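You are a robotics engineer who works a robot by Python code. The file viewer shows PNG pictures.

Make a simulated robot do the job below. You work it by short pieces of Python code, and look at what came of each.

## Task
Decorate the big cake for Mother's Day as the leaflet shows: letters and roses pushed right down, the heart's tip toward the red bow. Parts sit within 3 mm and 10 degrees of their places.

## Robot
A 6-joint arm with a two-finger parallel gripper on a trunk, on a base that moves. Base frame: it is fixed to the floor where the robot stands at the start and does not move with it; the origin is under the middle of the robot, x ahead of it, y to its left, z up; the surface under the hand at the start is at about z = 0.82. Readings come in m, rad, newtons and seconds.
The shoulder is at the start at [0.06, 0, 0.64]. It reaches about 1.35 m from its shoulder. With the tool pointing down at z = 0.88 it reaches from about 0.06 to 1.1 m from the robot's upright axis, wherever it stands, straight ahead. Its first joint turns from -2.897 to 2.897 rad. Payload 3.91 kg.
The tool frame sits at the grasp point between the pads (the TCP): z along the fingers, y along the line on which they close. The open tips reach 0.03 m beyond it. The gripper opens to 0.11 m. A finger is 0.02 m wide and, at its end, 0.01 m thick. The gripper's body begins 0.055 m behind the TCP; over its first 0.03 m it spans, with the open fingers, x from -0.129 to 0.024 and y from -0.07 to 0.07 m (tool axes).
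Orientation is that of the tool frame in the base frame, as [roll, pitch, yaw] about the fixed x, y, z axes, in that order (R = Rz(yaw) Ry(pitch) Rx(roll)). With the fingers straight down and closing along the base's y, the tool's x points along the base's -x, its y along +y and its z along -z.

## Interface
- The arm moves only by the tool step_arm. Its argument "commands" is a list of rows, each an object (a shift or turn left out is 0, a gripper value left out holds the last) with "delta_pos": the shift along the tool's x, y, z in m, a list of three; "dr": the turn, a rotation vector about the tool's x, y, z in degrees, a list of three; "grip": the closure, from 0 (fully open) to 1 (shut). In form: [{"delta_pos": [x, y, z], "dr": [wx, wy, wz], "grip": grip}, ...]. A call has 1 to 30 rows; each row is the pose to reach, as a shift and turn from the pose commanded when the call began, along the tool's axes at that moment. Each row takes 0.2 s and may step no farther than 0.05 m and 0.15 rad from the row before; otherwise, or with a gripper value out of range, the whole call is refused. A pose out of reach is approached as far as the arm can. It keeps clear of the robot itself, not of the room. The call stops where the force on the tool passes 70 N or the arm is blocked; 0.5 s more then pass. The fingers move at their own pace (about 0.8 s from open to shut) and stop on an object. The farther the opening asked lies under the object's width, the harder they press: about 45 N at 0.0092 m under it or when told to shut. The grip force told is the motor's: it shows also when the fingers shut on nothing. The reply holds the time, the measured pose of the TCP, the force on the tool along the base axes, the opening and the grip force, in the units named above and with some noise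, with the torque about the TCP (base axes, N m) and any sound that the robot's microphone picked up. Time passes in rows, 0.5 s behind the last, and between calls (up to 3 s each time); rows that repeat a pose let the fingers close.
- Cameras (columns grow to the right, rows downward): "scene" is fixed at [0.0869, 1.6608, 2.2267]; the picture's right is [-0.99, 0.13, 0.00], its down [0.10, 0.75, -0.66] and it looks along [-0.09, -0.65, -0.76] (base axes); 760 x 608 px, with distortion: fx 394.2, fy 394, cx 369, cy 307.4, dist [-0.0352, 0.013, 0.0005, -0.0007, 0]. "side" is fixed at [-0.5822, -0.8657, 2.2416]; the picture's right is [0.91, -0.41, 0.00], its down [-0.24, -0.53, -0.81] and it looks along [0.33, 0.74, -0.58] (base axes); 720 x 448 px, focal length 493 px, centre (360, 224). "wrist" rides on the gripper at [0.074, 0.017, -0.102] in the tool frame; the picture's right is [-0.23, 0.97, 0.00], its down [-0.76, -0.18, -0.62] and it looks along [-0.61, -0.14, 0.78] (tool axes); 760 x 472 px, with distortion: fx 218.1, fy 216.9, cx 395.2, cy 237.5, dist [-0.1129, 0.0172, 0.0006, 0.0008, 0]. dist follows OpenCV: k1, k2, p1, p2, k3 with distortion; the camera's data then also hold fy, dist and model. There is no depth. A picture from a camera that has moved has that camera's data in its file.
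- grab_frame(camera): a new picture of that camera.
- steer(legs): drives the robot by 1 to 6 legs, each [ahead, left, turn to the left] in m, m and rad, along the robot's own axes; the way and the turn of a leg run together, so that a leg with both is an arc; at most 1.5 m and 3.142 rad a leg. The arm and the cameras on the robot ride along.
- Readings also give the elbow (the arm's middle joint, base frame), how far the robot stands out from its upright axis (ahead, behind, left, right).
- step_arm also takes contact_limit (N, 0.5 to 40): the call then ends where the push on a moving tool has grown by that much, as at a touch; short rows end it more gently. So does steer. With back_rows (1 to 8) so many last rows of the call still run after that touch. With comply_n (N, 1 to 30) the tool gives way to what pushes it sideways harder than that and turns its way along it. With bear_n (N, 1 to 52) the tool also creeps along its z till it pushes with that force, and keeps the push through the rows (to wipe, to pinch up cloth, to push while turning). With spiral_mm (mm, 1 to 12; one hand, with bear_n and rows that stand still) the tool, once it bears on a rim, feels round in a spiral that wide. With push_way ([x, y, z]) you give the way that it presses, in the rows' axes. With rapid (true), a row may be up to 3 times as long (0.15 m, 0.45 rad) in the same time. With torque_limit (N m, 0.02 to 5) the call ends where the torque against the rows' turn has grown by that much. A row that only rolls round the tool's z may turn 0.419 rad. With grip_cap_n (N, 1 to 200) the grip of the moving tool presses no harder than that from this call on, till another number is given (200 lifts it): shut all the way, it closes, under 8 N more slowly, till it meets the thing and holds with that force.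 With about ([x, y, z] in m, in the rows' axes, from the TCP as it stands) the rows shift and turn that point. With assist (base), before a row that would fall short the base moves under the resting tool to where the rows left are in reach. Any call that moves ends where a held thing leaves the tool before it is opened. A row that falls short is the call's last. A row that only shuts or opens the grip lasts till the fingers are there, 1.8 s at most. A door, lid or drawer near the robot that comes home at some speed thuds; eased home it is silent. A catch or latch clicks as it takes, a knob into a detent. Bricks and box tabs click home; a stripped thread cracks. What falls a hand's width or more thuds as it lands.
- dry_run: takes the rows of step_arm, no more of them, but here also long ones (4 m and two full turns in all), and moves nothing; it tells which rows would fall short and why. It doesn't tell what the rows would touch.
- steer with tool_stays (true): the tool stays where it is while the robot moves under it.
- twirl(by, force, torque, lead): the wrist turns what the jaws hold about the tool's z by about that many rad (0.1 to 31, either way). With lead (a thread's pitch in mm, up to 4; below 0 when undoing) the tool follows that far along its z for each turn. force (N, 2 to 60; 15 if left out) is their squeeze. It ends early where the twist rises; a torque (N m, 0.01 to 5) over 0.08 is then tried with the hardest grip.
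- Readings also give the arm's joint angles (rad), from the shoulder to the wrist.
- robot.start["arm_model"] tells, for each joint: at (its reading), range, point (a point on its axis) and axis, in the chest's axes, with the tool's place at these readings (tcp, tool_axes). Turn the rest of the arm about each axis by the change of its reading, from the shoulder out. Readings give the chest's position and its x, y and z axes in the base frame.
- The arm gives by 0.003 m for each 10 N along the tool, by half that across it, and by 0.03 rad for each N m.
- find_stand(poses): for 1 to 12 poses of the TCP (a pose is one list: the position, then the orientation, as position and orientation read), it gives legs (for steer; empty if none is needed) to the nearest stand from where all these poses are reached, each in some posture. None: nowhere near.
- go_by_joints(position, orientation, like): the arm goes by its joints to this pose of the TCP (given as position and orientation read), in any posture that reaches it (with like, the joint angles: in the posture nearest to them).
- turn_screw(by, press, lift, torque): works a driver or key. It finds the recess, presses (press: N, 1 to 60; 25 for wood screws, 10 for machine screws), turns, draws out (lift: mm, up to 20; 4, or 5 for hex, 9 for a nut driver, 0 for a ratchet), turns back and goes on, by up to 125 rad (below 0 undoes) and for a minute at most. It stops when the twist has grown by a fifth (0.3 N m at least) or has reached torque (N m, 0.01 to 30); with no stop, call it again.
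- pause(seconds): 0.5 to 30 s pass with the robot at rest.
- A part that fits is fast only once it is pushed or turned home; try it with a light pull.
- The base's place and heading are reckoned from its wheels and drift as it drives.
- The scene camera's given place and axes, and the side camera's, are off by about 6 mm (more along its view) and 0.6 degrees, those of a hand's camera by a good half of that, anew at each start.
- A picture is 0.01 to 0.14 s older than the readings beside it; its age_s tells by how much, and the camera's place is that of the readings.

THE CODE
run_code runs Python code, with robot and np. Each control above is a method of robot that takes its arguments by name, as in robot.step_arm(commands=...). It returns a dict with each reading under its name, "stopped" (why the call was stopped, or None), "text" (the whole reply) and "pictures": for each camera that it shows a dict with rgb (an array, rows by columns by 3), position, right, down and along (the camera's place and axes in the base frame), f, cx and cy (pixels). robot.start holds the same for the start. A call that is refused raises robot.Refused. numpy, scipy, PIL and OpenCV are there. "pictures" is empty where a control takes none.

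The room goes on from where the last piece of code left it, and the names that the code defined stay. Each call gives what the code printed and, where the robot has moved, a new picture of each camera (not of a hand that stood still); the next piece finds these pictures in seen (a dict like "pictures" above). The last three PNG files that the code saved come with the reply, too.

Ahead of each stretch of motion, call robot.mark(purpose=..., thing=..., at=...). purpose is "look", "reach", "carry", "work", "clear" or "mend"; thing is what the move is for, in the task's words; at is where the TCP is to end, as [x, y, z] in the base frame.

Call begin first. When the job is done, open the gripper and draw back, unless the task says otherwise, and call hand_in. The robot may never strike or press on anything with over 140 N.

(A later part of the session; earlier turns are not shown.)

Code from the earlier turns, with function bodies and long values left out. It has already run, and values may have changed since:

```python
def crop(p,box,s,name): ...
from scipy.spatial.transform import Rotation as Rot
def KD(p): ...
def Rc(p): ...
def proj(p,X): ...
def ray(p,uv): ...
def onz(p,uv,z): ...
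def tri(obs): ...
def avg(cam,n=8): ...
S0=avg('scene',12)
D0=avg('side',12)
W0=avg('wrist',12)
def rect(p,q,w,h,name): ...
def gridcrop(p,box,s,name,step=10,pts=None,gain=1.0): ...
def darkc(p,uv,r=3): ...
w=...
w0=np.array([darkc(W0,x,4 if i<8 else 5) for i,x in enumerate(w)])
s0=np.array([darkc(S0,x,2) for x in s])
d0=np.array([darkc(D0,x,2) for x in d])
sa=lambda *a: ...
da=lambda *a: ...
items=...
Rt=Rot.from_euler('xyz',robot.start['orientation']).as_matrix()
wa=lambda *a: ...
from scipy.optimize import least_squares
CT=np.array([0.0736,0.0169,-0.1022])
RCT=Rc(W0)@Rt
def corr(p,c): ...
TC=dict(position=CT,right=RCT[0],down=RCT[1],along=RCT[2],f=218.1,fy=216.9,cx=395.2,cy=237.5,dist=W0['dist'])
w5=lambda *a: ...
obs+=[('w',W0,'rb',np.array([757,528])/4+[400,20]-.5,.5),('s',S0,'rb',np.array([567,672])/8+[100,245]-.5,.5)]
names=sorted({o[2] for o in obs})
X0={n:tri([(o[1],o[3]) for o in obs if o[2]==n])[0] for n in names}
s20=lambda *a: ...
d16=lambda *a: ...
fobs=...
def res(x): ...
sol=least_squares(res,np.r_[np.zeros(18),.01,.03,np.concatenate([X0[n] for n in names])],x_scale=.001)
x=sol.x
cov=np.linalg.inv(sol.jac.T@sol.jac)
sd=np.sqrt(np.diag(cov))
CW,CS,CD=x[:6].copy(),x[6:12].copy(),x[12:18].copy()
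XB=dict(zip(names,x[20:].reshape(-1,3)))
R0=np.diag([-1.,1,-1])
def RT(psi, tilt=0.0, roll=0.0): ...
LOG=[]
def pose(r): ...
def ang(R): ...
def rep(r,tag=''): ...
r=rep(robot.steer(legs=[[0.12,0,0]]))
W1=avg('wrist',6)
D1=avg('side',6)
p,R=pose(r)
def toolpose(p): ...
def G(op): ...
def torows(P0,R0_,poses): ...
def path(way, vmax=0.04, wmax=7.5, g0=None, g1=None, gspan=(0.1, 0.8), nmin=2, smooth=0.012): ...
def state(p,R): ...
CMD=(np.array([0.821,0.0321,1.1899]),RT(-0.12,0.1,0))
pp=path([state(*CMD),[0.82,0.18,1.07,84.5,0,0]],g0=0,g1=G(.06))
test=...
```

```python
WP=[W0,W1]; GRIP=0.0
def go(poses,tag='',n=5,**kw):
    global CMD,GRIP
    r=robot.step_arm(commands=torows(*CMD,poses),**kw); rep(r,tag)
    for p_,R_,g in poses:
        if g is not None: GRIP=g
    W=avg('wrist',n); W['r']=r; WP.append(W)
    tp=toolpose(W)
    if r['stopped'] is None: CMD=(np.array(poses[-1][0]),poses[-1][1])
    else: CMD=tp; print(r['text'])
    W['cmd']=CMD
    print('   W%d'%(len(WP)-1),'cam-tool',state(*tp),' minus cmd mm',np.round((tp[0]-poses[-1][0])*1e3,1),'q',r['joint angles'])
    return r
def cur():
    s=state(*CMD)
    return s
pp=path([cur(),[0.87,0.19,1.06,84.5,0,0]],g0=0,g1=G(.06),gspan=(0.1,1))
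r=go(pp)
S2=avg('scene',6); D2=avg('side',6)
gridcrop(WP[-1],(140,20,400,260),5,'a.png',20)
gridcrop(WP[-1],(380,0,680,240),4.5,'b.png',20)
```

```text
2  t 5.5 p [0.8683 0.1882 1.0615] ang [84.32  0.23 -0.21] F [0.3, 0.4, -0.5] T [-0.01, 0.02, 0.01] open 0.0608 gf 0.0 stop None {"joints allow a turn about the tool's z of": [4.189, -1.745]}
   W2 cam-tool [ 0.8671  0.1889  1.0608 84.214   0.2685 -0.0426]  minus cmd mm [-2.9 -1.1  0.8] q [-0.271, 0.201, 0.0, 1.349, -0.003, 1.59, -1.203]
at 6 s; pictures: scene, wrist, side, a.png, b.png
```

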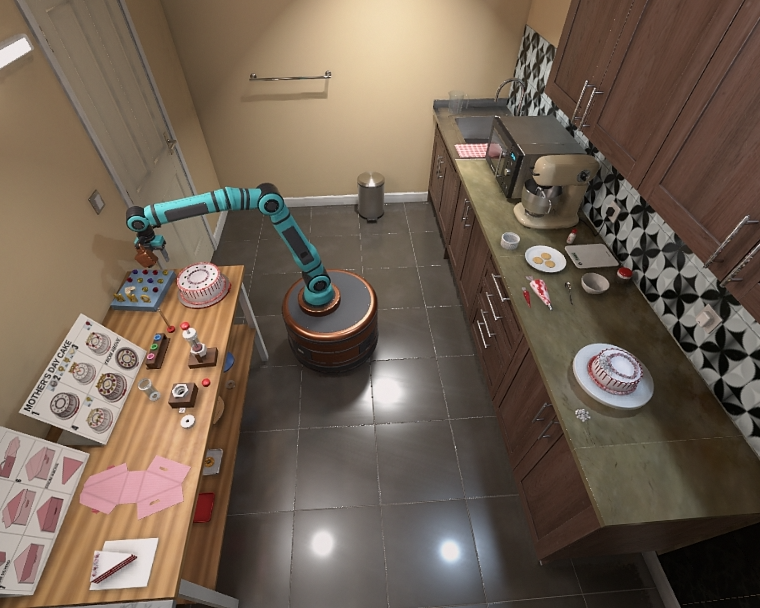

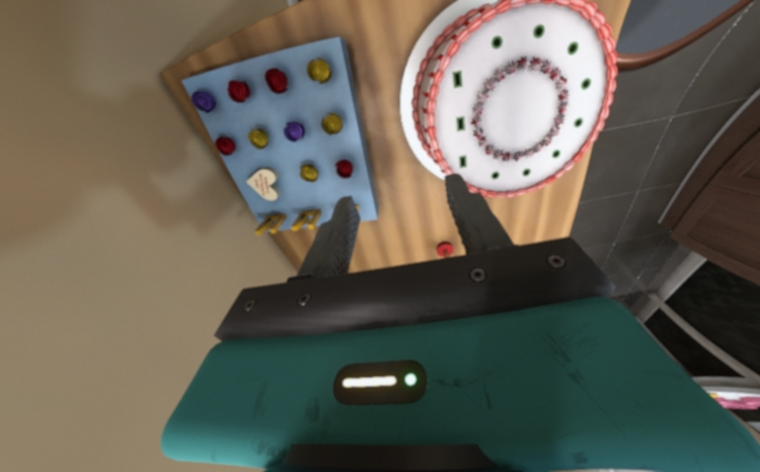

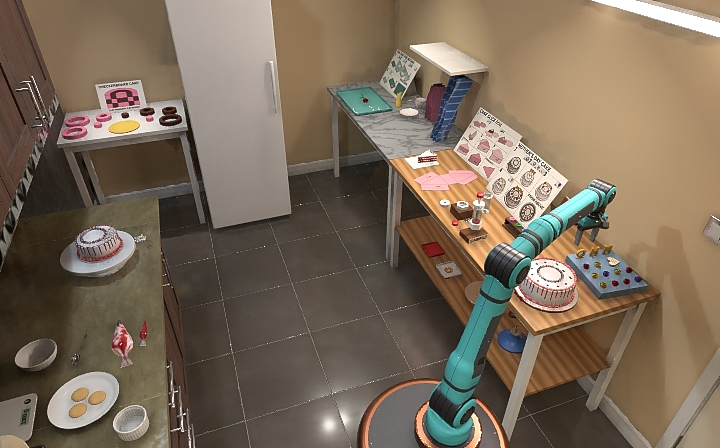

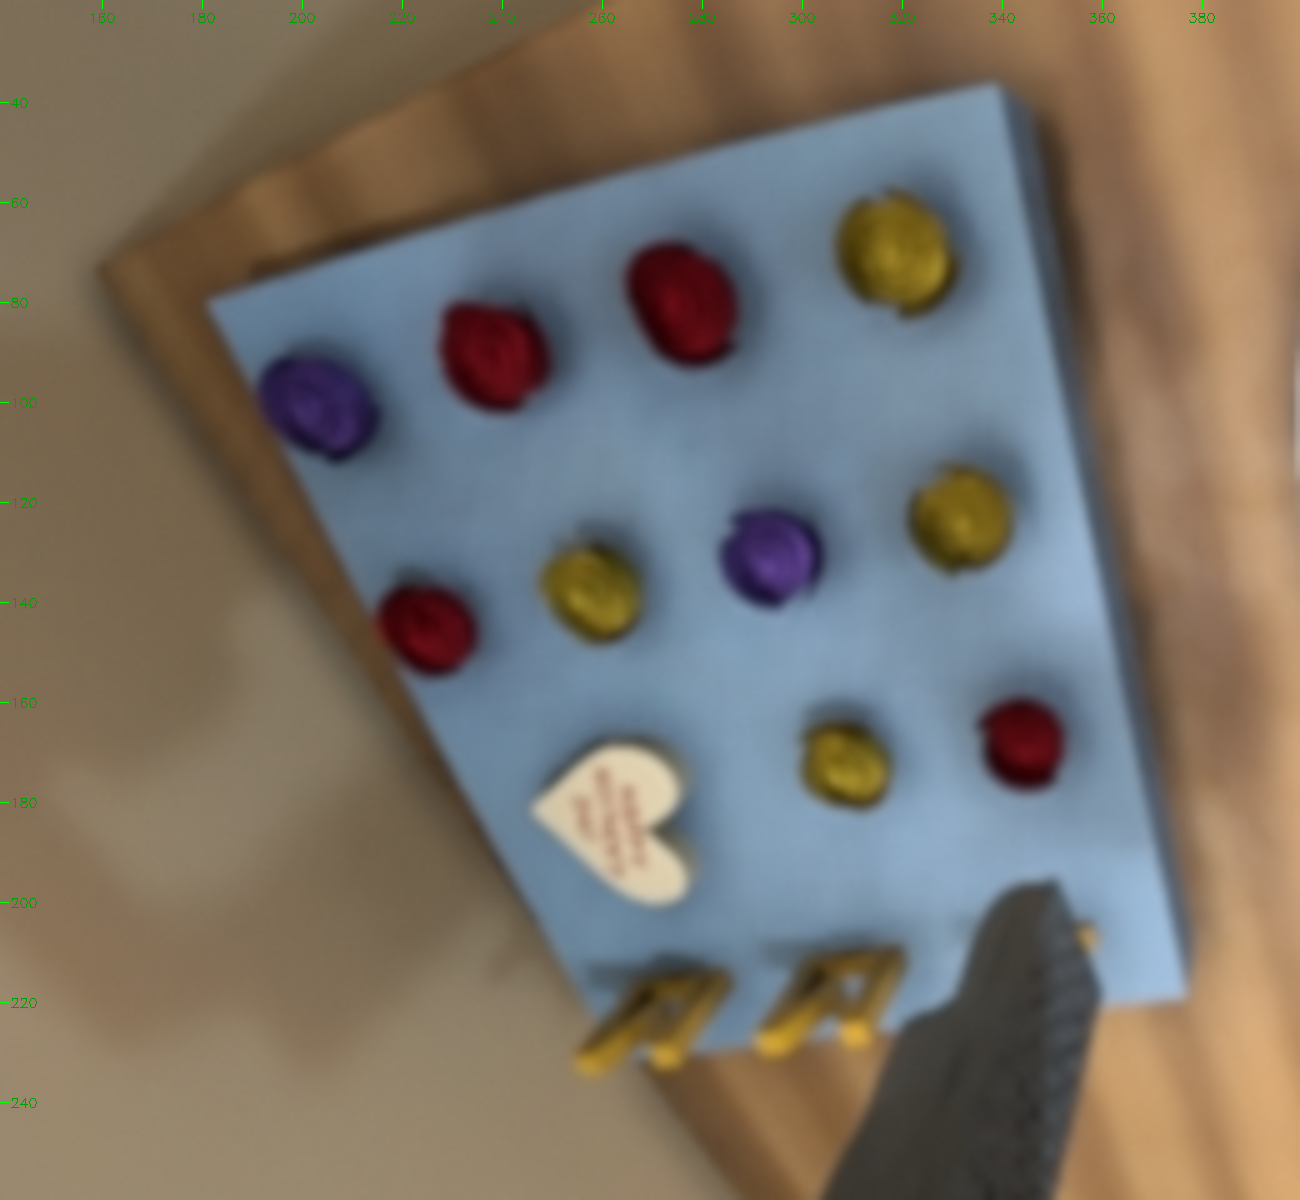

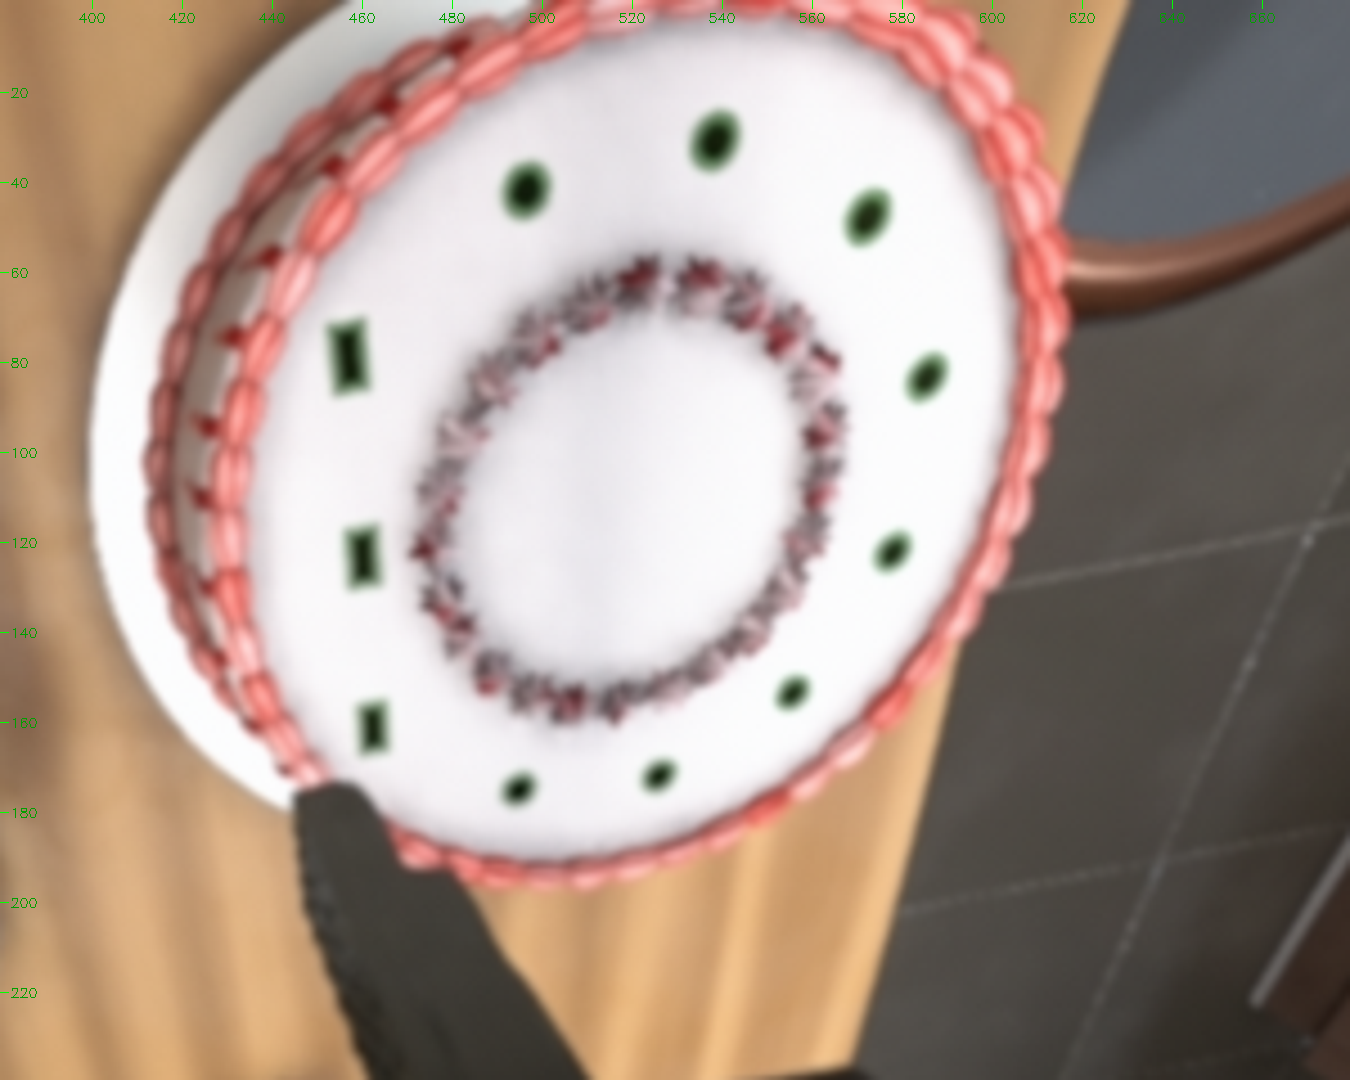

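```python
pp=path([cur(),[0.981,0.273,0.965,168.6,0,0]],g0=GRIP,g1=G(.034),gspan=(0.0,.8))
r=go(pp)
S3=avg('scene',6); D3=avg('side',6)
gridcrop(WP[-1],(280,0,520,280),4.5,'a.png',20,gain=1.3)
gridcrop(WP[-1],(420,0,720,280),4.5,'b.png',20,gain=1.3)
gridcrop(D3,(520,160,680,310),7,'c.png',20)
```

```text
3  t 8.9 p [0.9805 0.2713 0.9657] ang [168.48  -0.23  -0.32] F [0.4, -0.7, 0.3] T [0.0, -0.03, 0.0] open 0.035 gf 0.0 stop None {"joints allow a turn about the tool's z of": [5.585, -0.349]}
   W3 cam-tool [  0.9818   0.2715   0.9664 168.4647  -0.3631  -0.205 ]  minus cmd mm [ 0.8 -1.5  1.4] q [-0.33, 0.436, 0.0, 1.187, -0.003, 1.52, -2.613]
at 9 s; pictures: scene, wrist, side, a.png, b.png, c.png
```

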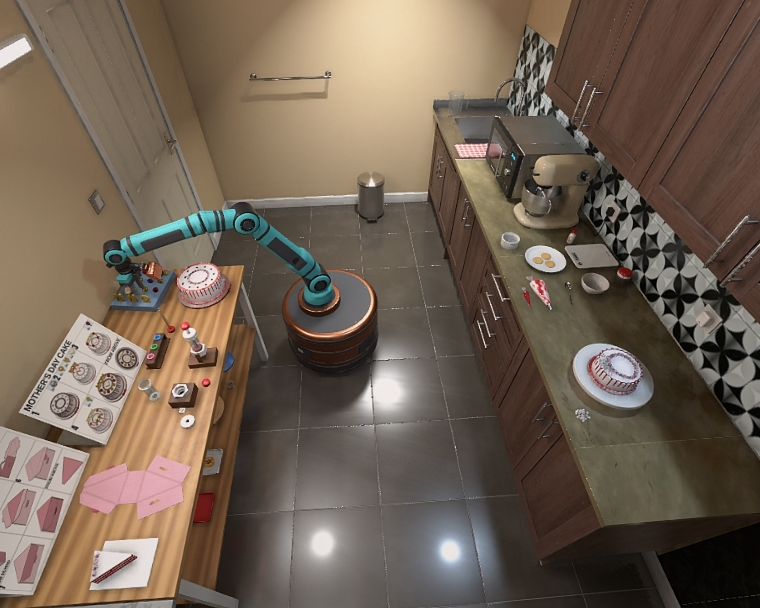

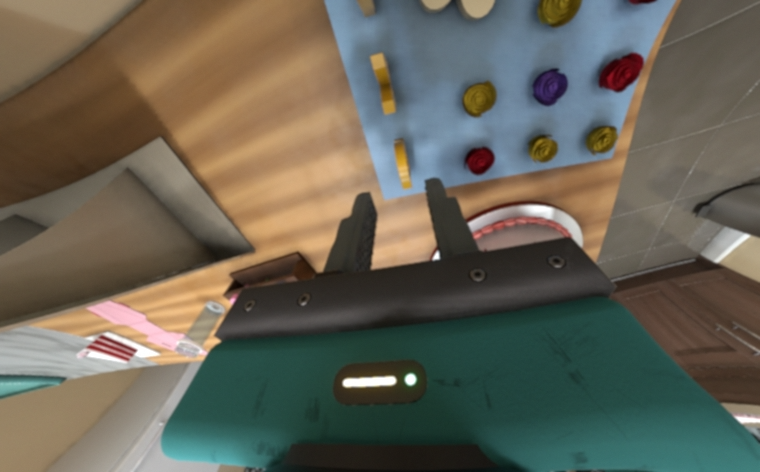

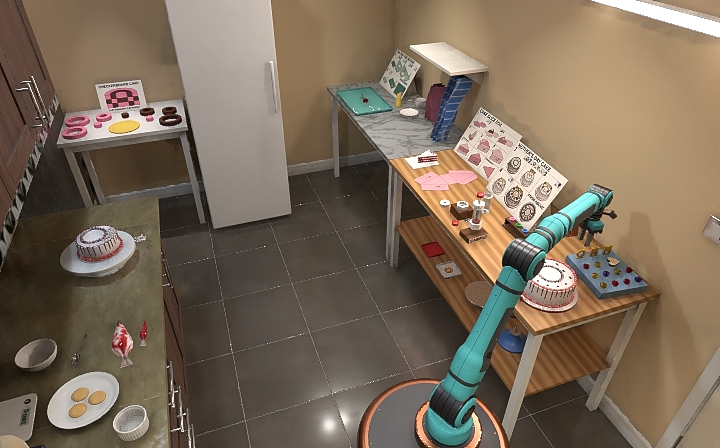

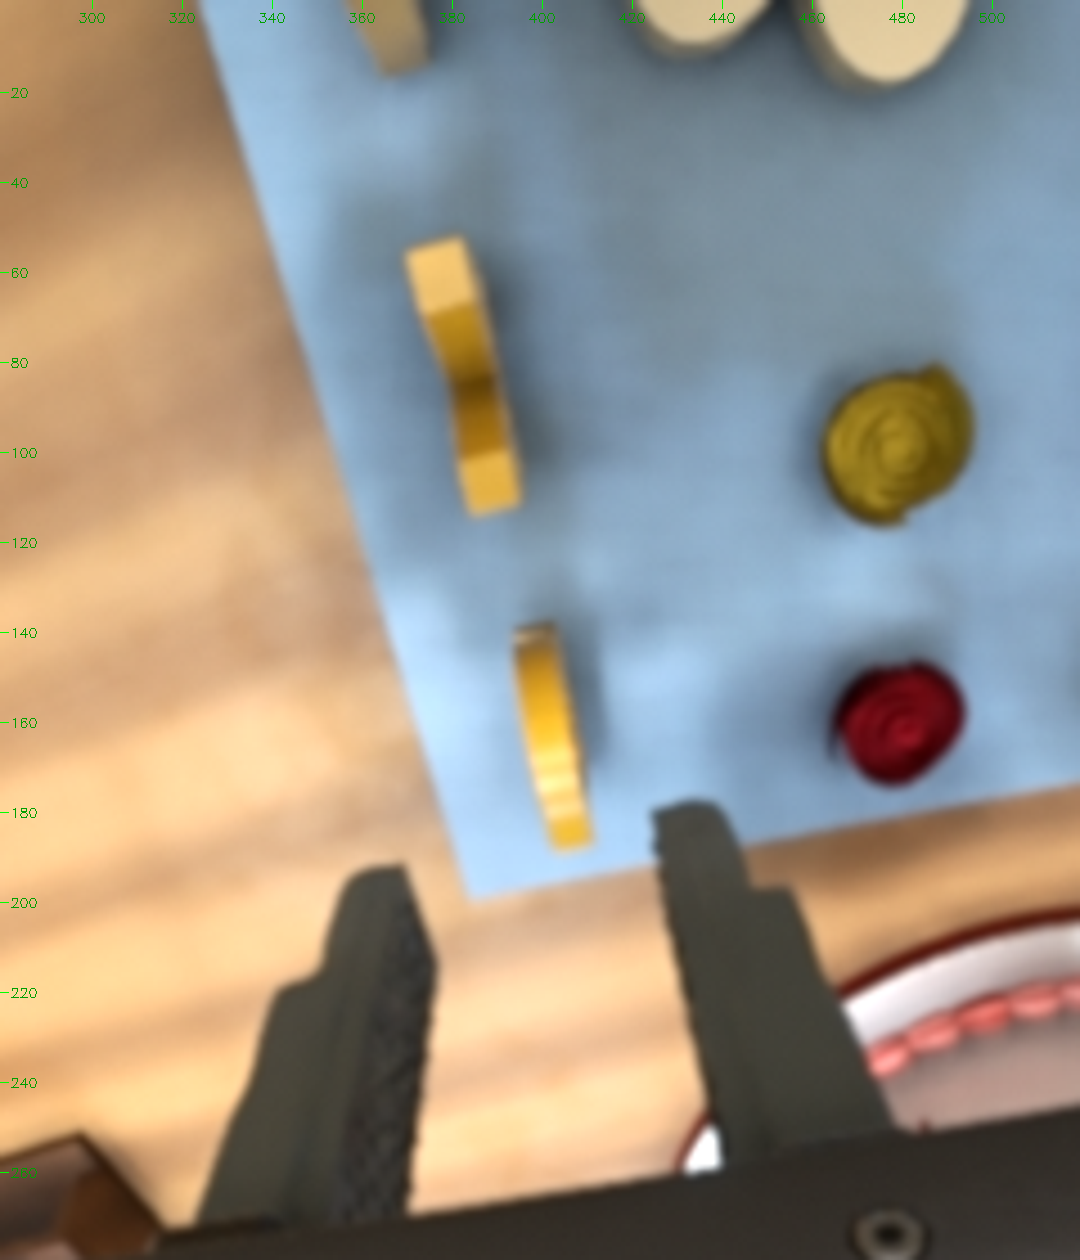

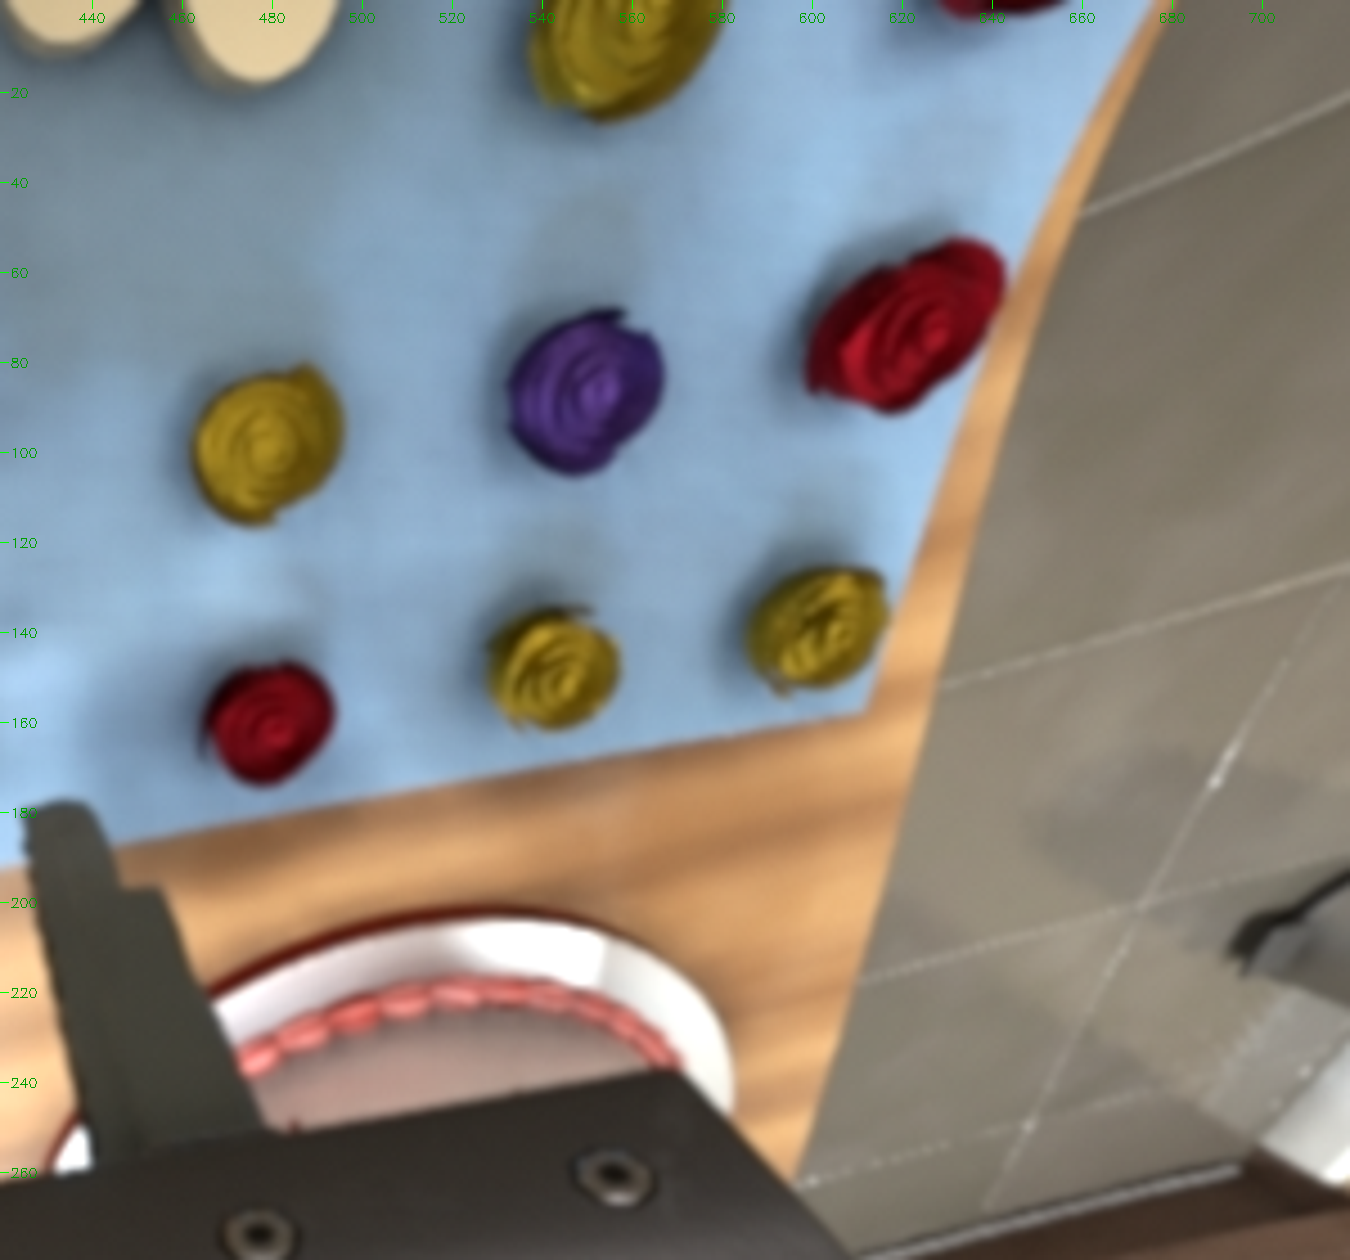

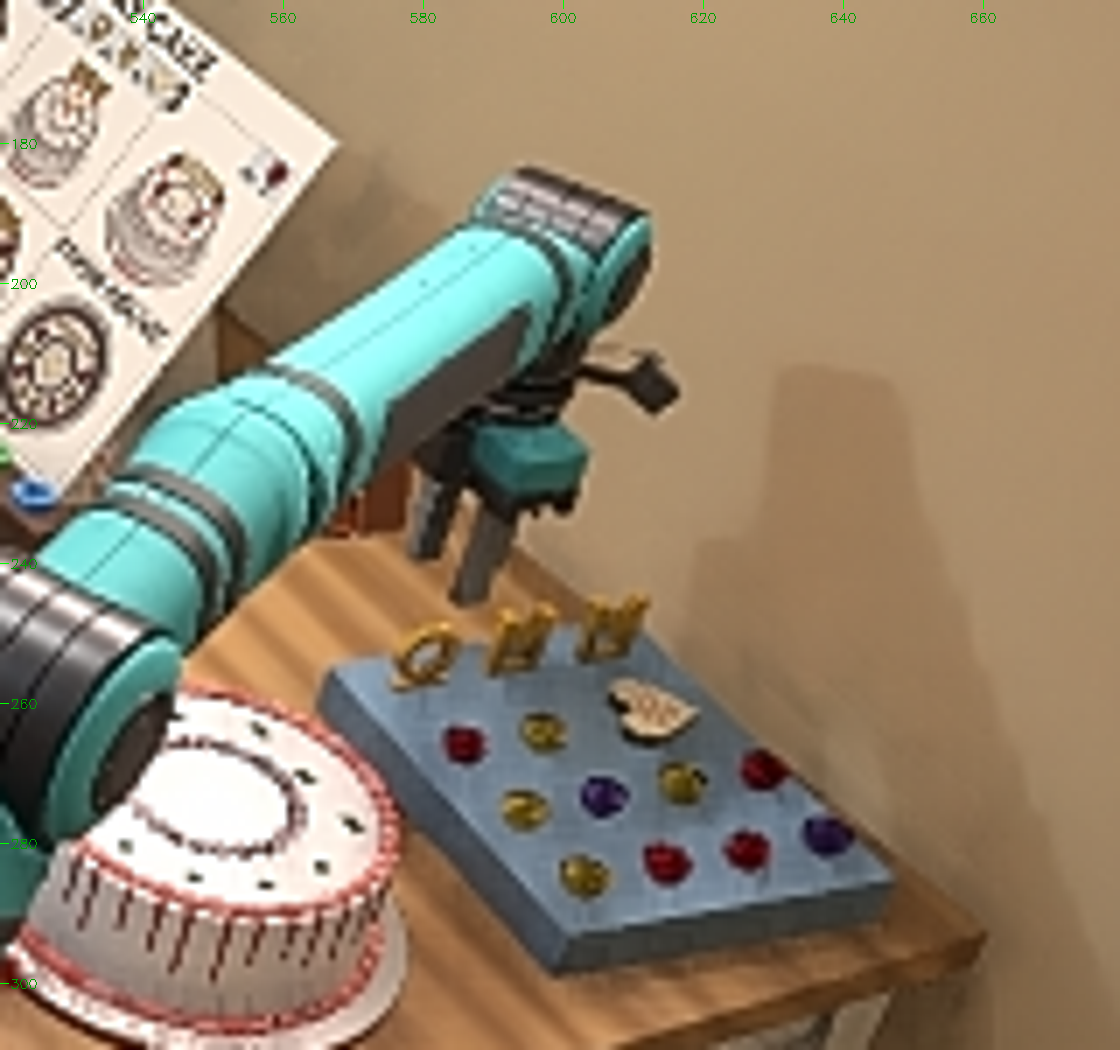

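```python
from scipy.ndimage import map_coordinates, label, gaussian_filter
def samp(p,uv):
    a=np.asarray(p['rgb'],float)
    return np.stack([map_coordinates(a[...,k],[uv[...,1],uv[...,0]],order=1,mode='nearest') for k in range(3)],-1)
def plane(p,c,e1,e2,h1,h2,res):
    a=np.arange(-h1,h1+1e-9,res); b=np.arange(-h2,h2+1e-9,res); A,B=np.meshgrid(a,b)
    X=np.array(c)+A[...,None]*np.array(e1)+B[...,None]*np.array(e2)
    uv=proj(p,X); return samp(p,uv),X,uv
def inimg(p,uv,m=1):
    h,w_=p['rgb'].shape[:2]; return (uv[...,0].min()>m)&(uv[...,1].min()>m)&(uv[...,0].max()<w_-m)&(uv[...,1].max()<h-m)
def mhole(p,X,slot=False):
    c=np.array(X,float); rad=.0105 if slot else .0085
    if (c-p['position'])@p['along']<.03: return None
    for it in range(4):
        im,XX,uv=plane(p,c,[1,0,0],[0,1,0],rad,rad,.0003)
        rr=np.linalg.norm(XX-c,axis=-1); m=rr<=rad
        if not inimg(p,uv[m]): return None
        g=im[...,0]; ring=g[(rr>rad-.001)&m]; bg=np.median(ring)
        wt=np.clip((bg-g)/bg-.2,0,.3)*m
        if wt.sum()<5: return None
        c=(XX*wt[...,None]).sum((0,1))/wt.sum()
    if bg<110 or ring.min()<.72*bg or np.linalg.norm(c-X)>.006: return None
    return proj(p,c)
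def rosew(im,k):
    r,g,b=im[...,0],im[...,1],im[...,2]
    if k=='R': return np.clip((r-b)/(r+b+10)*2+.45,0,1)
    if k=='Y': return np.clip((r-b)/(r+b+10)*2.5+.4,0,1)
    return np.clip((r-g)/(r+g+10)*8+.6,0,1)
def mrose(p,X,k,ret=False):
    c=np.array(X,float)
    if (c-p['position'])@p['along']<.03: return None
    for it in range(3):
        d=c-p['position']; d/=np.linalg.norm(d); e1=np.cross(d,[0,1,.01]); e1/=np.linalg.norm(e1); e2=np.cross(d,e1)
        im,XX,uv=plane(p,c,e1,e2,.018,.018,.0004); rr=np.linalg.norm(XX-c,axis=-1); m=rr<=.018
        if not inimg(p,uv[rr<.015]): return None
        wt=(rosew(im,k)>.5)*m
        if wt.sum()<100: return None
        c=(XX*wt[...,None]).sum((0,1))/wt.sum()
    ring=im[(rr>.0165)&m]; ok=(ring[:,2]>ring[:,0]*1.12+3).mean()
    dia=2*np.sqrt(wt.sum()*.0004**2/np.pi)
    if ret: return proj(p,c),dia,ok
    if ok<.93 or np.linalg.norm(c-X)>.006: return None
    return proj(p,c)
ROSES=['Y1','R2','R3','P2','Y2','P1','Y3','R4','R1','Y4']
OB={}
def measure(i,skip=()):
    p=cam(i)
    for j in range(11):
        if 'h%d'%j in skip: continue
        uv=mhole(p,XB['h%d'%j],j>=8)
        if uv is not None: OB[i,'h%d'%j]=(uv,.15)
    for n in ROSES:
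        if n in skip: continue
        uv=mrose(p,XB[n],n[0])
        if uv is not None: OB[i,n]=(uv,.2+218*.0003/np.linalg.norm(XB[n]-p['position']))
    print(i,[n for (a,n) in OB if a==i])
FIT={}
def mkcam(W,P_,R_,cw):
    t=corr(TC,cw); q=dict(W); q['position']=P_+R_@t['position']
    for k in('right','down','along'): q[k]=R_@t[k]
    return q
def meanpose(W):
    a=toolpose(W); b=pose(W['r'])
    return (a[0]+b[0])/2,Rot.from_matrix([a[1],b[1]]).mean().as_matrix()
def tool(i):
    i=i%len(WP); return FIT[i] if i in FIT else meanpose(WP[i])
def cam(i): return mkcam(WP[i],*tool(i),CW)
W0['r']=LOG[0]; W1['r']=LOG[1]
for i in range(4): measure(i)
for i in range(4):
    p,R=pose(WP[i]['r']); print(R.T@(WP[i]['position']-p), Rot.from_matrix((Rc(WP[i])@R).T@RCT).as_rotvec())
    print({n:np.round(proj(cam(i),XB[n])-v[0],1).tolist() for (a,n),v in OB.items() if a==i})
print([ (n,mrose(cam(i),XB[n],n[0],True)) for i in(2,3) for n in ROSES])
gridcrop(WP[3],(340,40,450,150),10,'a.png',10,gain=1.1)
gridcrop(WP[3],(350,125,460,235),10,'b.png',10,gain=1.1)
gridcrop(WP[2],(240,155,385,245),10,'c.png',10,gain=1.3)
```

```text
0 ['h0', 'h1', 'h2', 'h3', 'h4', 'h5', 'h6', 'h7', 'h8', 'h10', 'Y1', 'R2', 'R3', 'Y2', 'P1', 'Y4']
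1 ['h0', 'h1', 'h6', 'h7', 'h8', 'h9', 'h10', 'Y1', 'R2', 'R3', 'Y2', 'P1', 'Y3']
2 ['h0', 'h1', 'h2', 'h3', 'h4', 'h5', 'h6', 'h7', 'h8', 'h9', 'h10', 'Y1', 'R2', 'R3', 'Y2', 'P1', 'Y3', 'R1', 'Y4']
3 ['Y2', 'P1', 'R1', 'Y4']
[ 0.0736  0.0169 -0.1022] [0. 0. 0.]
{'h0': [0.0, -0.1], 'h1': [-0.1, -0.0], 'h2': [0.0, -0.0], 'h3': [0.1, -0.1], 'h4': [0.1, -0.1], 'h5': [-0.1, 0.0], 'h6': [0.0, -0.0], 'h7': [0.0, -0.0], 'h8': [0.1, -0.0], 'h10': [-0.1, 0.0], 'Y1': [-0.0, -0.1], 'R2': [0.1, -0.2], 'R3': [0.2, 0.1], 'Y2': [-0.1, -0.2], 'P1': [-0.1, 0.0], 'Y4': [-0.2, -0.1]}
[ 0.0737  0.016  -0.1026] [ 0.0014 -0.0004 -0.0014]
{'h0': [1.4, -1.3], 'h1': [1.4, -1.4], 'h6': [1.5, -1.4], 'h7': [1.6, -1.4], 'h8': [1.3, -1.2], 'h9': [1.4, -1.3], 'h10': [1.3, -1.2], 'Y1': [1.1, -1.1], 'R2': [1.1, -1.1], 'R3': [0.8, -0.9], 'Y2': [0.9, -1.4], 'P1': [1.2, -1.0], 'Y3': [1.2, -0.6]}
[ 0.073   0.0186 -0.1015] [0.0028 0.0007 0.0018]
{'h0': [0.8, 1.3], 'h1': [0.4, 1.1], 'h2': [0.2, 1.3], 'h3': [-0.1, 1.6], 'h4': [-0.3, 1.9], 'h5': [-0.1, 2.1], 'h6': [0.4, 2.3], 'h7': [0.8, 2.3], 'h8': [0.9, 1.4], 'h9': [1.2, 1.6], 'h10': [0.9, 1.8], 'Y1': [1.7, 1.1], 'R2': [1.9, 1.4], 'R3': [0.9, 1.0], 'Y2': [1.9, 1.0], 'P1': [1.5, 1.2], 'Y3': [0.9, 1.8], 'R1': [1.5, 0.8], 'Y4': [1.6, 1.2]}
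[ 0.075   0.0166 -0.1027] [ 0.002  -0.0023  0.0003]
{'Y2': [-4.2, 1.7], 'P1': [-5.0, 1.5], 'R1': [-4.1, 2.1], 'Y4': [-4.9, 2.9]}
[('Y1', (array([319.0272,  70.4203]), np.float64(0.02586524669098758), np.float64(1.0))), ('R2', (array([276.2669,  80.3307]), np.float64(0.02542436335626022), np.float64(1.0))), ('R3', (array([238.3997,  90.6701]), np.float64(0.024906270419213138), np.float64(1.0))), ('P2', (array([198.4916, 102.1523]), np.float64(0.03027759026424192), np.float64(0.6300813008130082))), ('Y2', (array([331.9123, 123.3704]), np.float64(0.025576151948702865), np.float64(1.0))), ('P1', (array([293.9526, 130.8084]), np.float64(0.023556925163895508), np.float64(1.0))), ('Y3', (array([258.2374, 137.9647]), np.float64(0.025404323656325892), np.float64(1.0))), ('R4', (array([221.0425, 146.6368]), np.float64(0.030890397284695455), np.float64(0.4766260162601626))), ('R1', (array([344.284 , 168.1045]), np.float64(0.023959930006788213), np.float64(1.0))), ('Y4', (array([308.7059, 172.5242]), np.float64(0.025040866817887374), np.float64(1.0))), ('Y1', (array([605.891 , 139.7237]), np.float64(0.029548887461249455), np.float64(0.6340468909276249))), ('R2', (array([625.8856,  72.4882]), np.float64(0.029414141759338104), np.float64(0.6727642276422764))), ('R3', None), ('P2', None), ('Y2', (array([541.8395, 148.4271]), np.float64(0.02504493420471155), np.float64(1.0))), ('P1', (array([548.8558,  87.1322]), np.float64(0.02497977654191103), np.float64(1.0))), ('Y3', None), ('R4', None), ('R1', (array([479.1262, 159.9699]), np.float64(0.025073387437848), np.float64(1.0))), ('Y4', (array([478.4896,  98.4124]), np.float64(0.02624445968428258), np.float64(1.0)))]
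at 9 s; pictures: a.png, b.png, c.png
```

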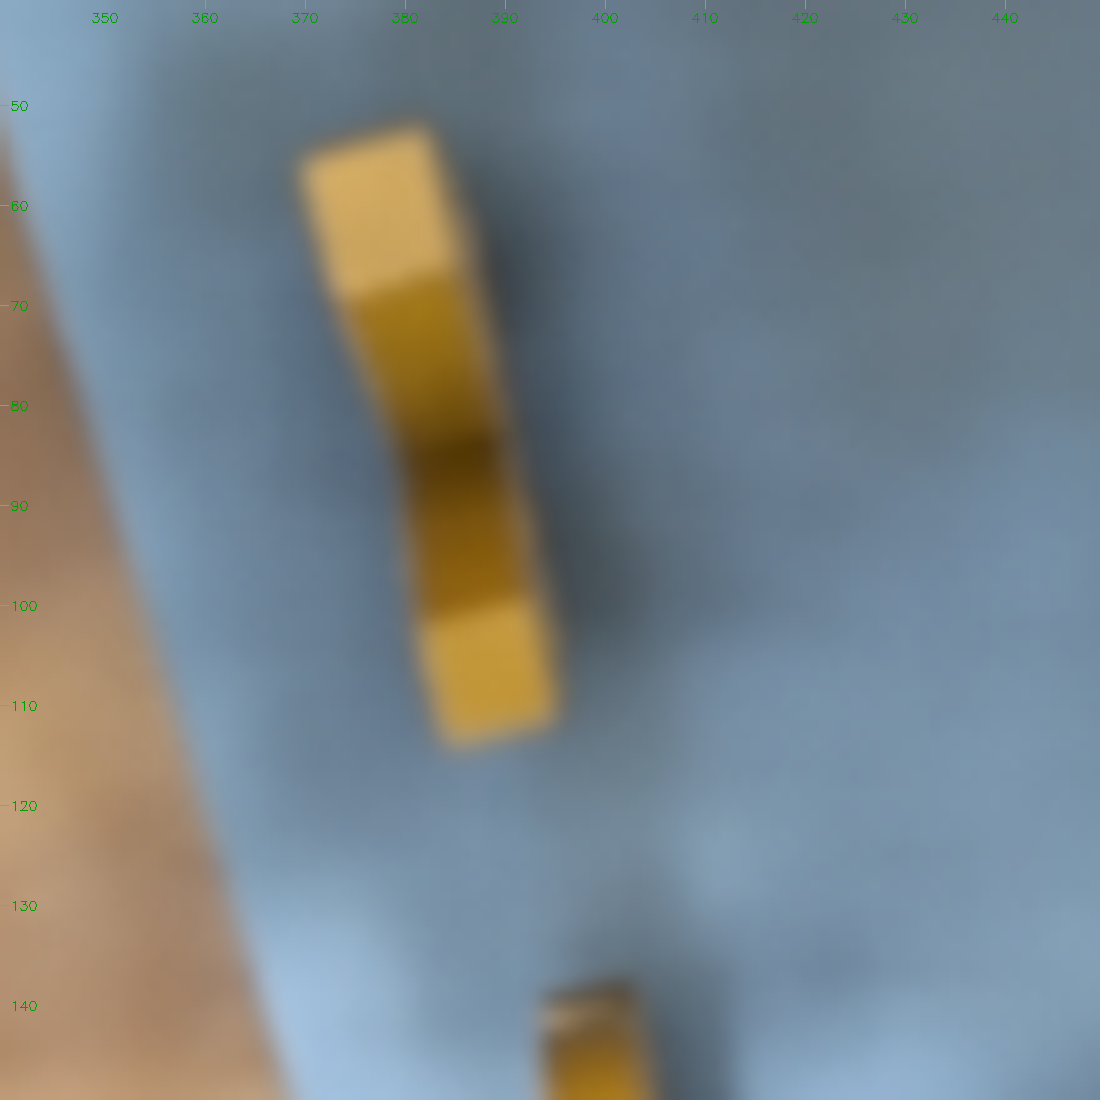

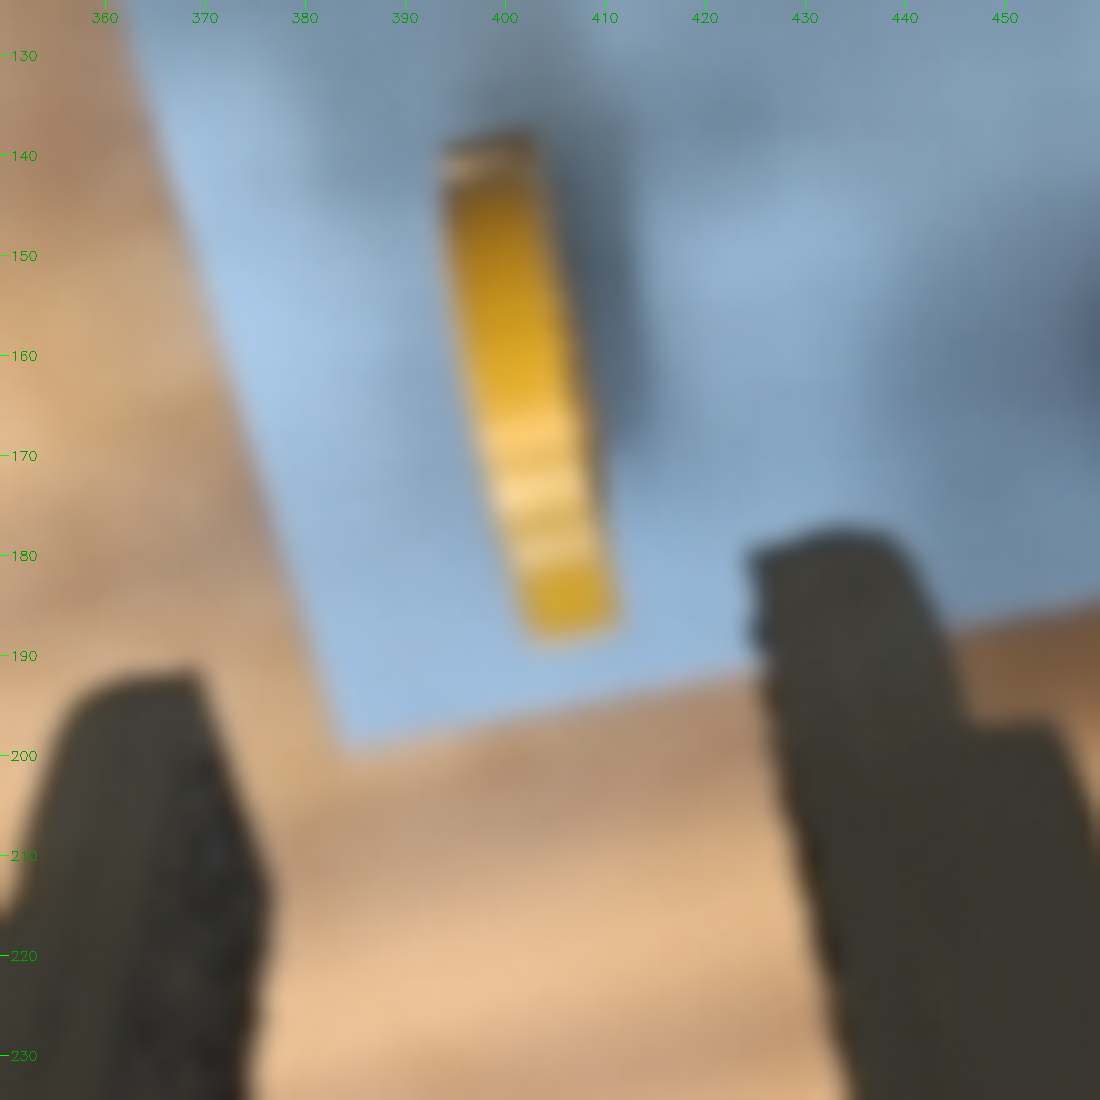

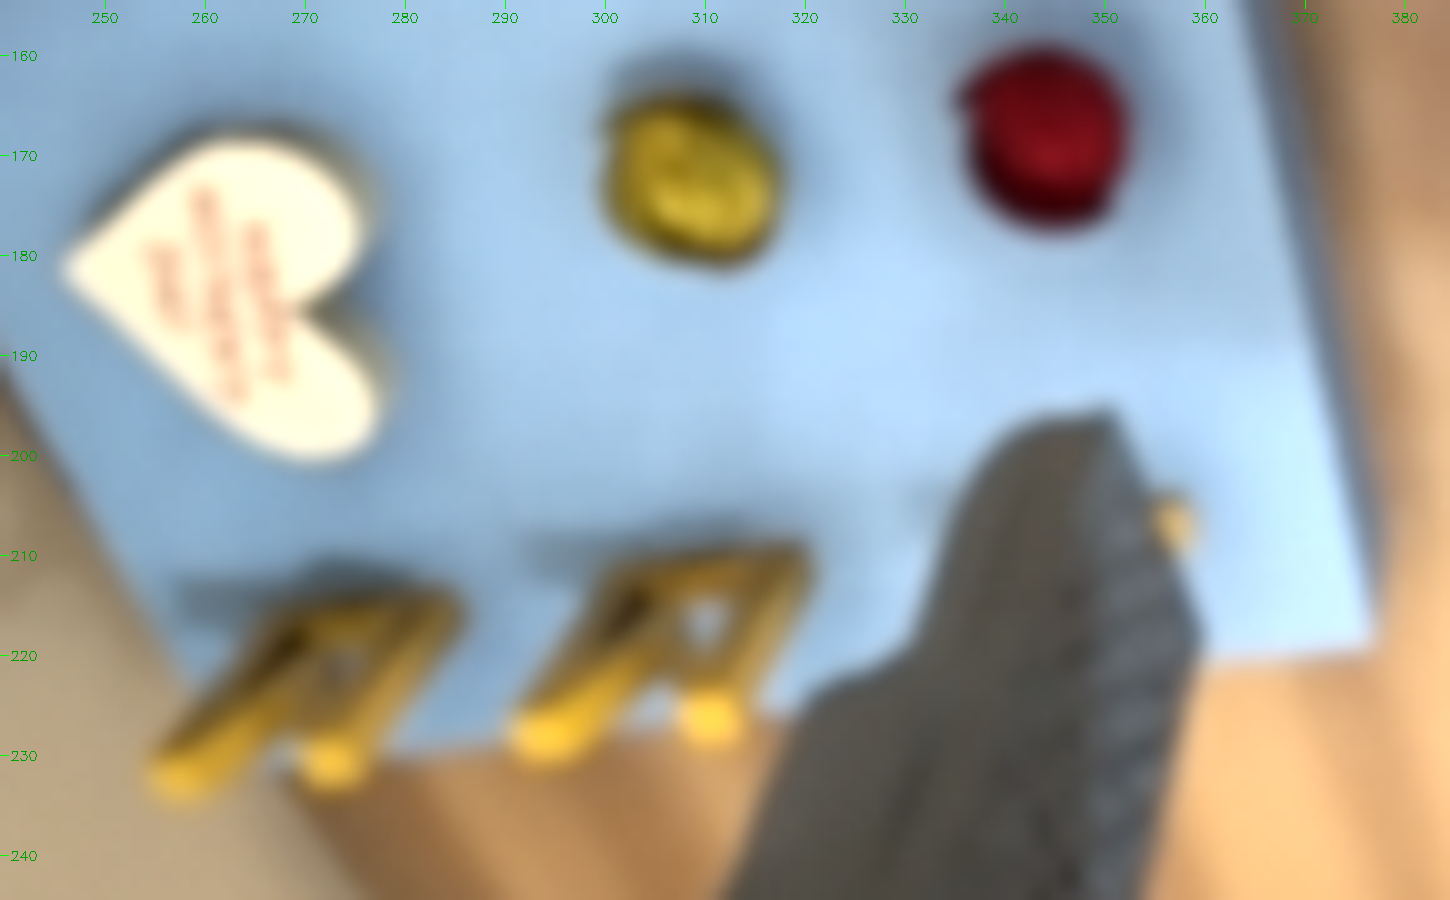

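```python
def px(box,s): return lambda *a: np.array(a,float)/s+np.array(box[:2])-.5
a3=px((340,40),10); b3=px((350,125),10); c2=px((240,155),10); a2=px((140,20),5); a1=px((400,130),8); e3=px((420,0),4.5)
OB[3,'M1b']=((a3(298,158)+a3(428,122)+a3(458,268)+a3(336,302))/4,.3)
OB[3,'M1a']=((a3(418,624)+a3(535,597)+a3(558,725)+a3(444,753))/4,.3)
OB[2,'M1a']=(c2(710,718),.4); OB[2,'M1b']=(c2(548,738),.4); OB[2,'M2a']=(c2(334,765),.4); OB[2,'M2b']=(c2(185,781),.5)
OB[3,'t_near_left']=(b3(340,754),.3); OB[2,'t_near_left']=(c2(1374,650),.4); OB[1,'t_near_left']=(a1(1137,200),.5)
OB[3,'t_near_right']=(e3(866,711),.4); OB[2,'t_near_right']=(a2(998,81),.4); OB[1,'t_near_right']=(a1(165,197),.4); OB[0,'t_near_right']=(w5(797,270),.4)
OB[2,'t_far_right']=(a2(203,300),.4); OB[1,'t_far_right']=(a1(137,872),.4)
OB[2,'htip']=(c2(55,269),.4); OB[1,'htip']=(a1(622,818),.4); OB[2,'hnotch']=(c2(288,313),.4); OB[1,'hnotch']=(a1(688,712),.5)
OB[2,'tf']=(a2(95,268),.6); OB[1,'tf']=(a1(68,943),.6)
OB[1,'R4']=(a1(440,825),.4); OB[2,'R4']=(a2(427,629),.4); OB[2,'P2']=(a2(318,405),.4);OB[1,'P2']=(a1(250,825),.4)
OB[3,'Y1']=(e3(818,627),.7); OB[3,'R2']=(e3(905,326),.7)
FOB=[(0,1,-.055,w5(243,265)),(0,-1,-.055,w5(299,372)),(0,1,.055,w5(1069,94)),(0,-1,.055,w5(1068,226)),
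(2,1,-.0304,c2(1115,403)),(2,-1,-.0304,c2(1209,636)),(2,1,.0304,px((380,0),4.5)(293,791)),
(3,1,-.0175,b3(200,664)),(3,-1,-.0175,b3(279,890)),(3,1,.0175,b3(745,547))]
XB.update(M2b=XB['M2a']+[.03,-.006,0],t_far_right=np.array([1.11,.02,.85]),htip=np.array([1.11,.17,.865]),hnotch=np.array([1.075,.185,.865]))
FIX=[o for o in obs if o[0]!='w']
from scipy.sparse import lil_matrix
def BA(verbose=True,sp=.0005,sr=.0015):
    global CW,CS,CD,FG
    nm=sorted({n for (i,n) in OB}); fr=sorted({i for (i,n) in OB}); mp={i:meanpose(WP[i]) for i in fr}
    byf={i:([nm.index(n) for (a,n) in OB if a==i],np.array([v[0] for (a,n),v in OB.items() if a==i]),np.array([v[1] for (a,n),v in OB.items() if a==i])) for i in fr}
    fx={c:([nm.index(o[2]) for o in FIX if o[0]==c and o[2] in nm],np.array([o[3] for o in FIX if o[0]==c and o[2] in nm]),np.array([o[4] for o in FIX if o[0]==c and o[2] in nm])) for c in 'sd'}
    hi=[nm.index('h%d'%i) for i in range(11)]; ri=[nm.index(n) for n in ROSES]; ti=[k for k,n in enumerate(nm) if n.startswith('t_') or n.startswith('k')]; mi=[k for k,n in enumerate(nm) if n[0]=='M']
    o=20+6*len(fr)
    def res(x):
        X=x[o:].reshape(-1,3); hw,tz=x[18:20]; t=corr(TC,x[:6])
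        r=[x[:6]/np.r_[[.004]*3,[.007]*3],x[6:12]/np.r_[.008,.008,.012,[.012]*3],x[12:18]/np.r_[.008,.008,.012,[.012]*3],[(hw-.01)/.0005,(tz-.03)/.001]]
        for k,i in enumerate(fr):
            d=x[20+6*k:26+6*k]; r.append(d/(np.r_[[sp]*3,[sr]*3] if i else np.r_[.003,.003,sp,sr,sr,.005]))
            P_=mp[i][0]+d[:3]; R_=Rot.from_rotvec(d[3:]).as_matrix()@mp[i][1]
            idx,uv,sg=byf[i]; r.append(((proj(t,(X[idx]-P_)@R_)-uv)/sg[:,None]).ravel())
        for c,p,cc in(('s',S0,x[6:12]),('d',D0,x[12:18])):
            idx,uv,sg=fx[c]; r.append(((proj(corr(p,cc),X[idx])-uv)/sg[:,None]).ravel())
        r.append((proj(t,np.array([[f[1]*hw,f[2],tz] for f in FOB]))-np.array([f[3] for f in FOB])).ravel()/.5)
        for ii,s_ in((hi,.0001),(ri,.0004),(ti,.0001),(mi,.0003)): r.append((X[ii,2]-X[ii,2].mean())/s_)
        return np.concatenate(r)
    x0=np.r_[CW,CS,CD,.0095,.03,np.zeros(6*len(fr)),np.concatenate([XB[n] for n in nm])]
    sol=least_squares(res,x0,x_scale=.001,loss='soft_l1',f_scale=2,max_nfev=25); x=sol.x
    sd=np.sqrt(np.diag(np.linalg.pinv(sol.jac.T@sol.jac)))
    CW,CS,CD,FG=x[:6],x[6:12],x[12:18],x[18:20]
    for k,i in enumerate(fr):
        d=x[20+6*k:26+6*k]; FIT[i]=(mp[i][0]+d[:3],Rot.from_rotvec(d[3:]).as_matrix()@mp[i][1])
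        if verbose: print('frame',i,np.round(d[:3]*1e3,1),np.round(np.degrees(d[3:]),2),state(*FIT[i]))
    for n,v,s_ in zip(nm,x[o:].reshape(-1,3),sd[o:].reshape(-1,3)):
        XB[n]=v
        if verbose: print(n,v,np.round(s_*1e3,1))
    print('cost',sol.cost,len(sol.fun),'CW',CW,sd[:6],'fing',FG,'campos',corr(TC,CW)['position'])
BA()
```

```text
frame 0 [ 1.1 -1.8  0.3] [ 0.01 -0.04 -0.03] [ 0.7016  0.031   1.1897 -0.1244  0.0177  0.0179]
frame 1 [-0.2  0.4 -0.4] [0.02 0.01 0.01] [ 0.8208  0.032   1.1897 -0.0971  0.1703  0.049 ]
frame 2 [-0.1 -0.8  0.2] [-0.04 -0.02  0.01] [ 0.8676  0.1877  1.0614 84.2765  0.2834 -0.0984]
frame 3 [ 0.2  0.4 -0.2] [ 0.02 -0.01 -0.  ] [  0.9813   0.2718   0.9659 168.4694  -0.2862  -0.2439]
M1a [1.0301 0.2578 0.8984] [0.5 0.6 1.5]
M1b [1.0576 0.2523 0.8983] [0.5 0.6 1.5]
M2a [1.0938 0.2457 0.8983] [1.2 1.  1.5]
M2b [1.1203 0.2401 0.8983] [1.5 1.1 1.5]
P1 [0.992  0.1331 0.8652] [0.5 0.5 1.3]
P2 [1.0857 0.0531 0.8652] [0.9 0.7 1.3]
R1 [0.9523 0.2021 0.8652] [0.5 0.5 1.3]
R2 [0.9817 0.0739 0.8651] [0.6 0.6 1.3]
R3 [1.0331 0.0637 0.8651] [0.8 0.6 1.3]
R4 [1.0983 0.1109 0.8652] [0.9 0.7 1.3]
Y1 [0.9287 0.0847 0.8652] [0.6 0.5 1.3]
Y2 [0.9409 0.1431 0.8652] [0.5 0.5 1.3]
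Y3 [1.0446 0.1221 0.8652] [0.8 0.7 1.3]
Y4 [1.0041 0.1907 0.8652] [0.5 0.6 1.3]
h0 [0.7653 0.2554 0.9098] [0.5 0.6 1.3]
h1 [0.7267 0.2626 0.9098] [0.5 0.6 1.3]
h10 [0.7923 0.141  0.9098] [0.4 0.5 1.3]
h2 [0.6902 0.2485 0.9098] [0.6 0.7 1.3]
h3 [0.6663 0.2174 0.9098] [0.6 0.7 1.3]
h4 [0.6621 0.1786 0.9098] [0.6 0.6 1.3]
h5 [0.6789 0.1432 0.9098] [0.6 0.6 1.3]
h6 [0.7116 0.1216 0.9098] [0.5 0.6 1.3]
h7 [0.7507 0.1205 0.9098] [0.5 0.5 1.3]
h8 [0.8015 0.2264 0.9098] [0.4 0.5 1.3]
h9 [0.7968 0.1837 0.9098] [0.4 0.5 1.3]
hnotch [1.0722 0.1856 0.869 ] [ 9.4  3.  12.1]
htip [1.1087 0.1671 0.8637] [7.4 1.8 8.5]
t_far_right [1.1075 0.0175 0.8521] [1.1 0.8 1.4]
t_near_left [0.944  0.3063 0.8521] [0.6 0.6 1.4]
t_near_right [0.8949 0.0601 0.8521] [0.6 0.6 1.4]
tf [ 1.1637 -0.0137  0.8149] [2.4 1.3 2.8]
cost 42.75402698619203 358 CW [-0.0018  0.0027  0.0059 -0.0046 -0.0052 -0.0067] [0.0003 0.0007 0.0009 0.0015 0.0017 0.0018] fing [0.0095 0.0299] campos [ 0.0684  0.0139 -0.0993]
at 9 s; pictures: none, as the robot has not moved
```

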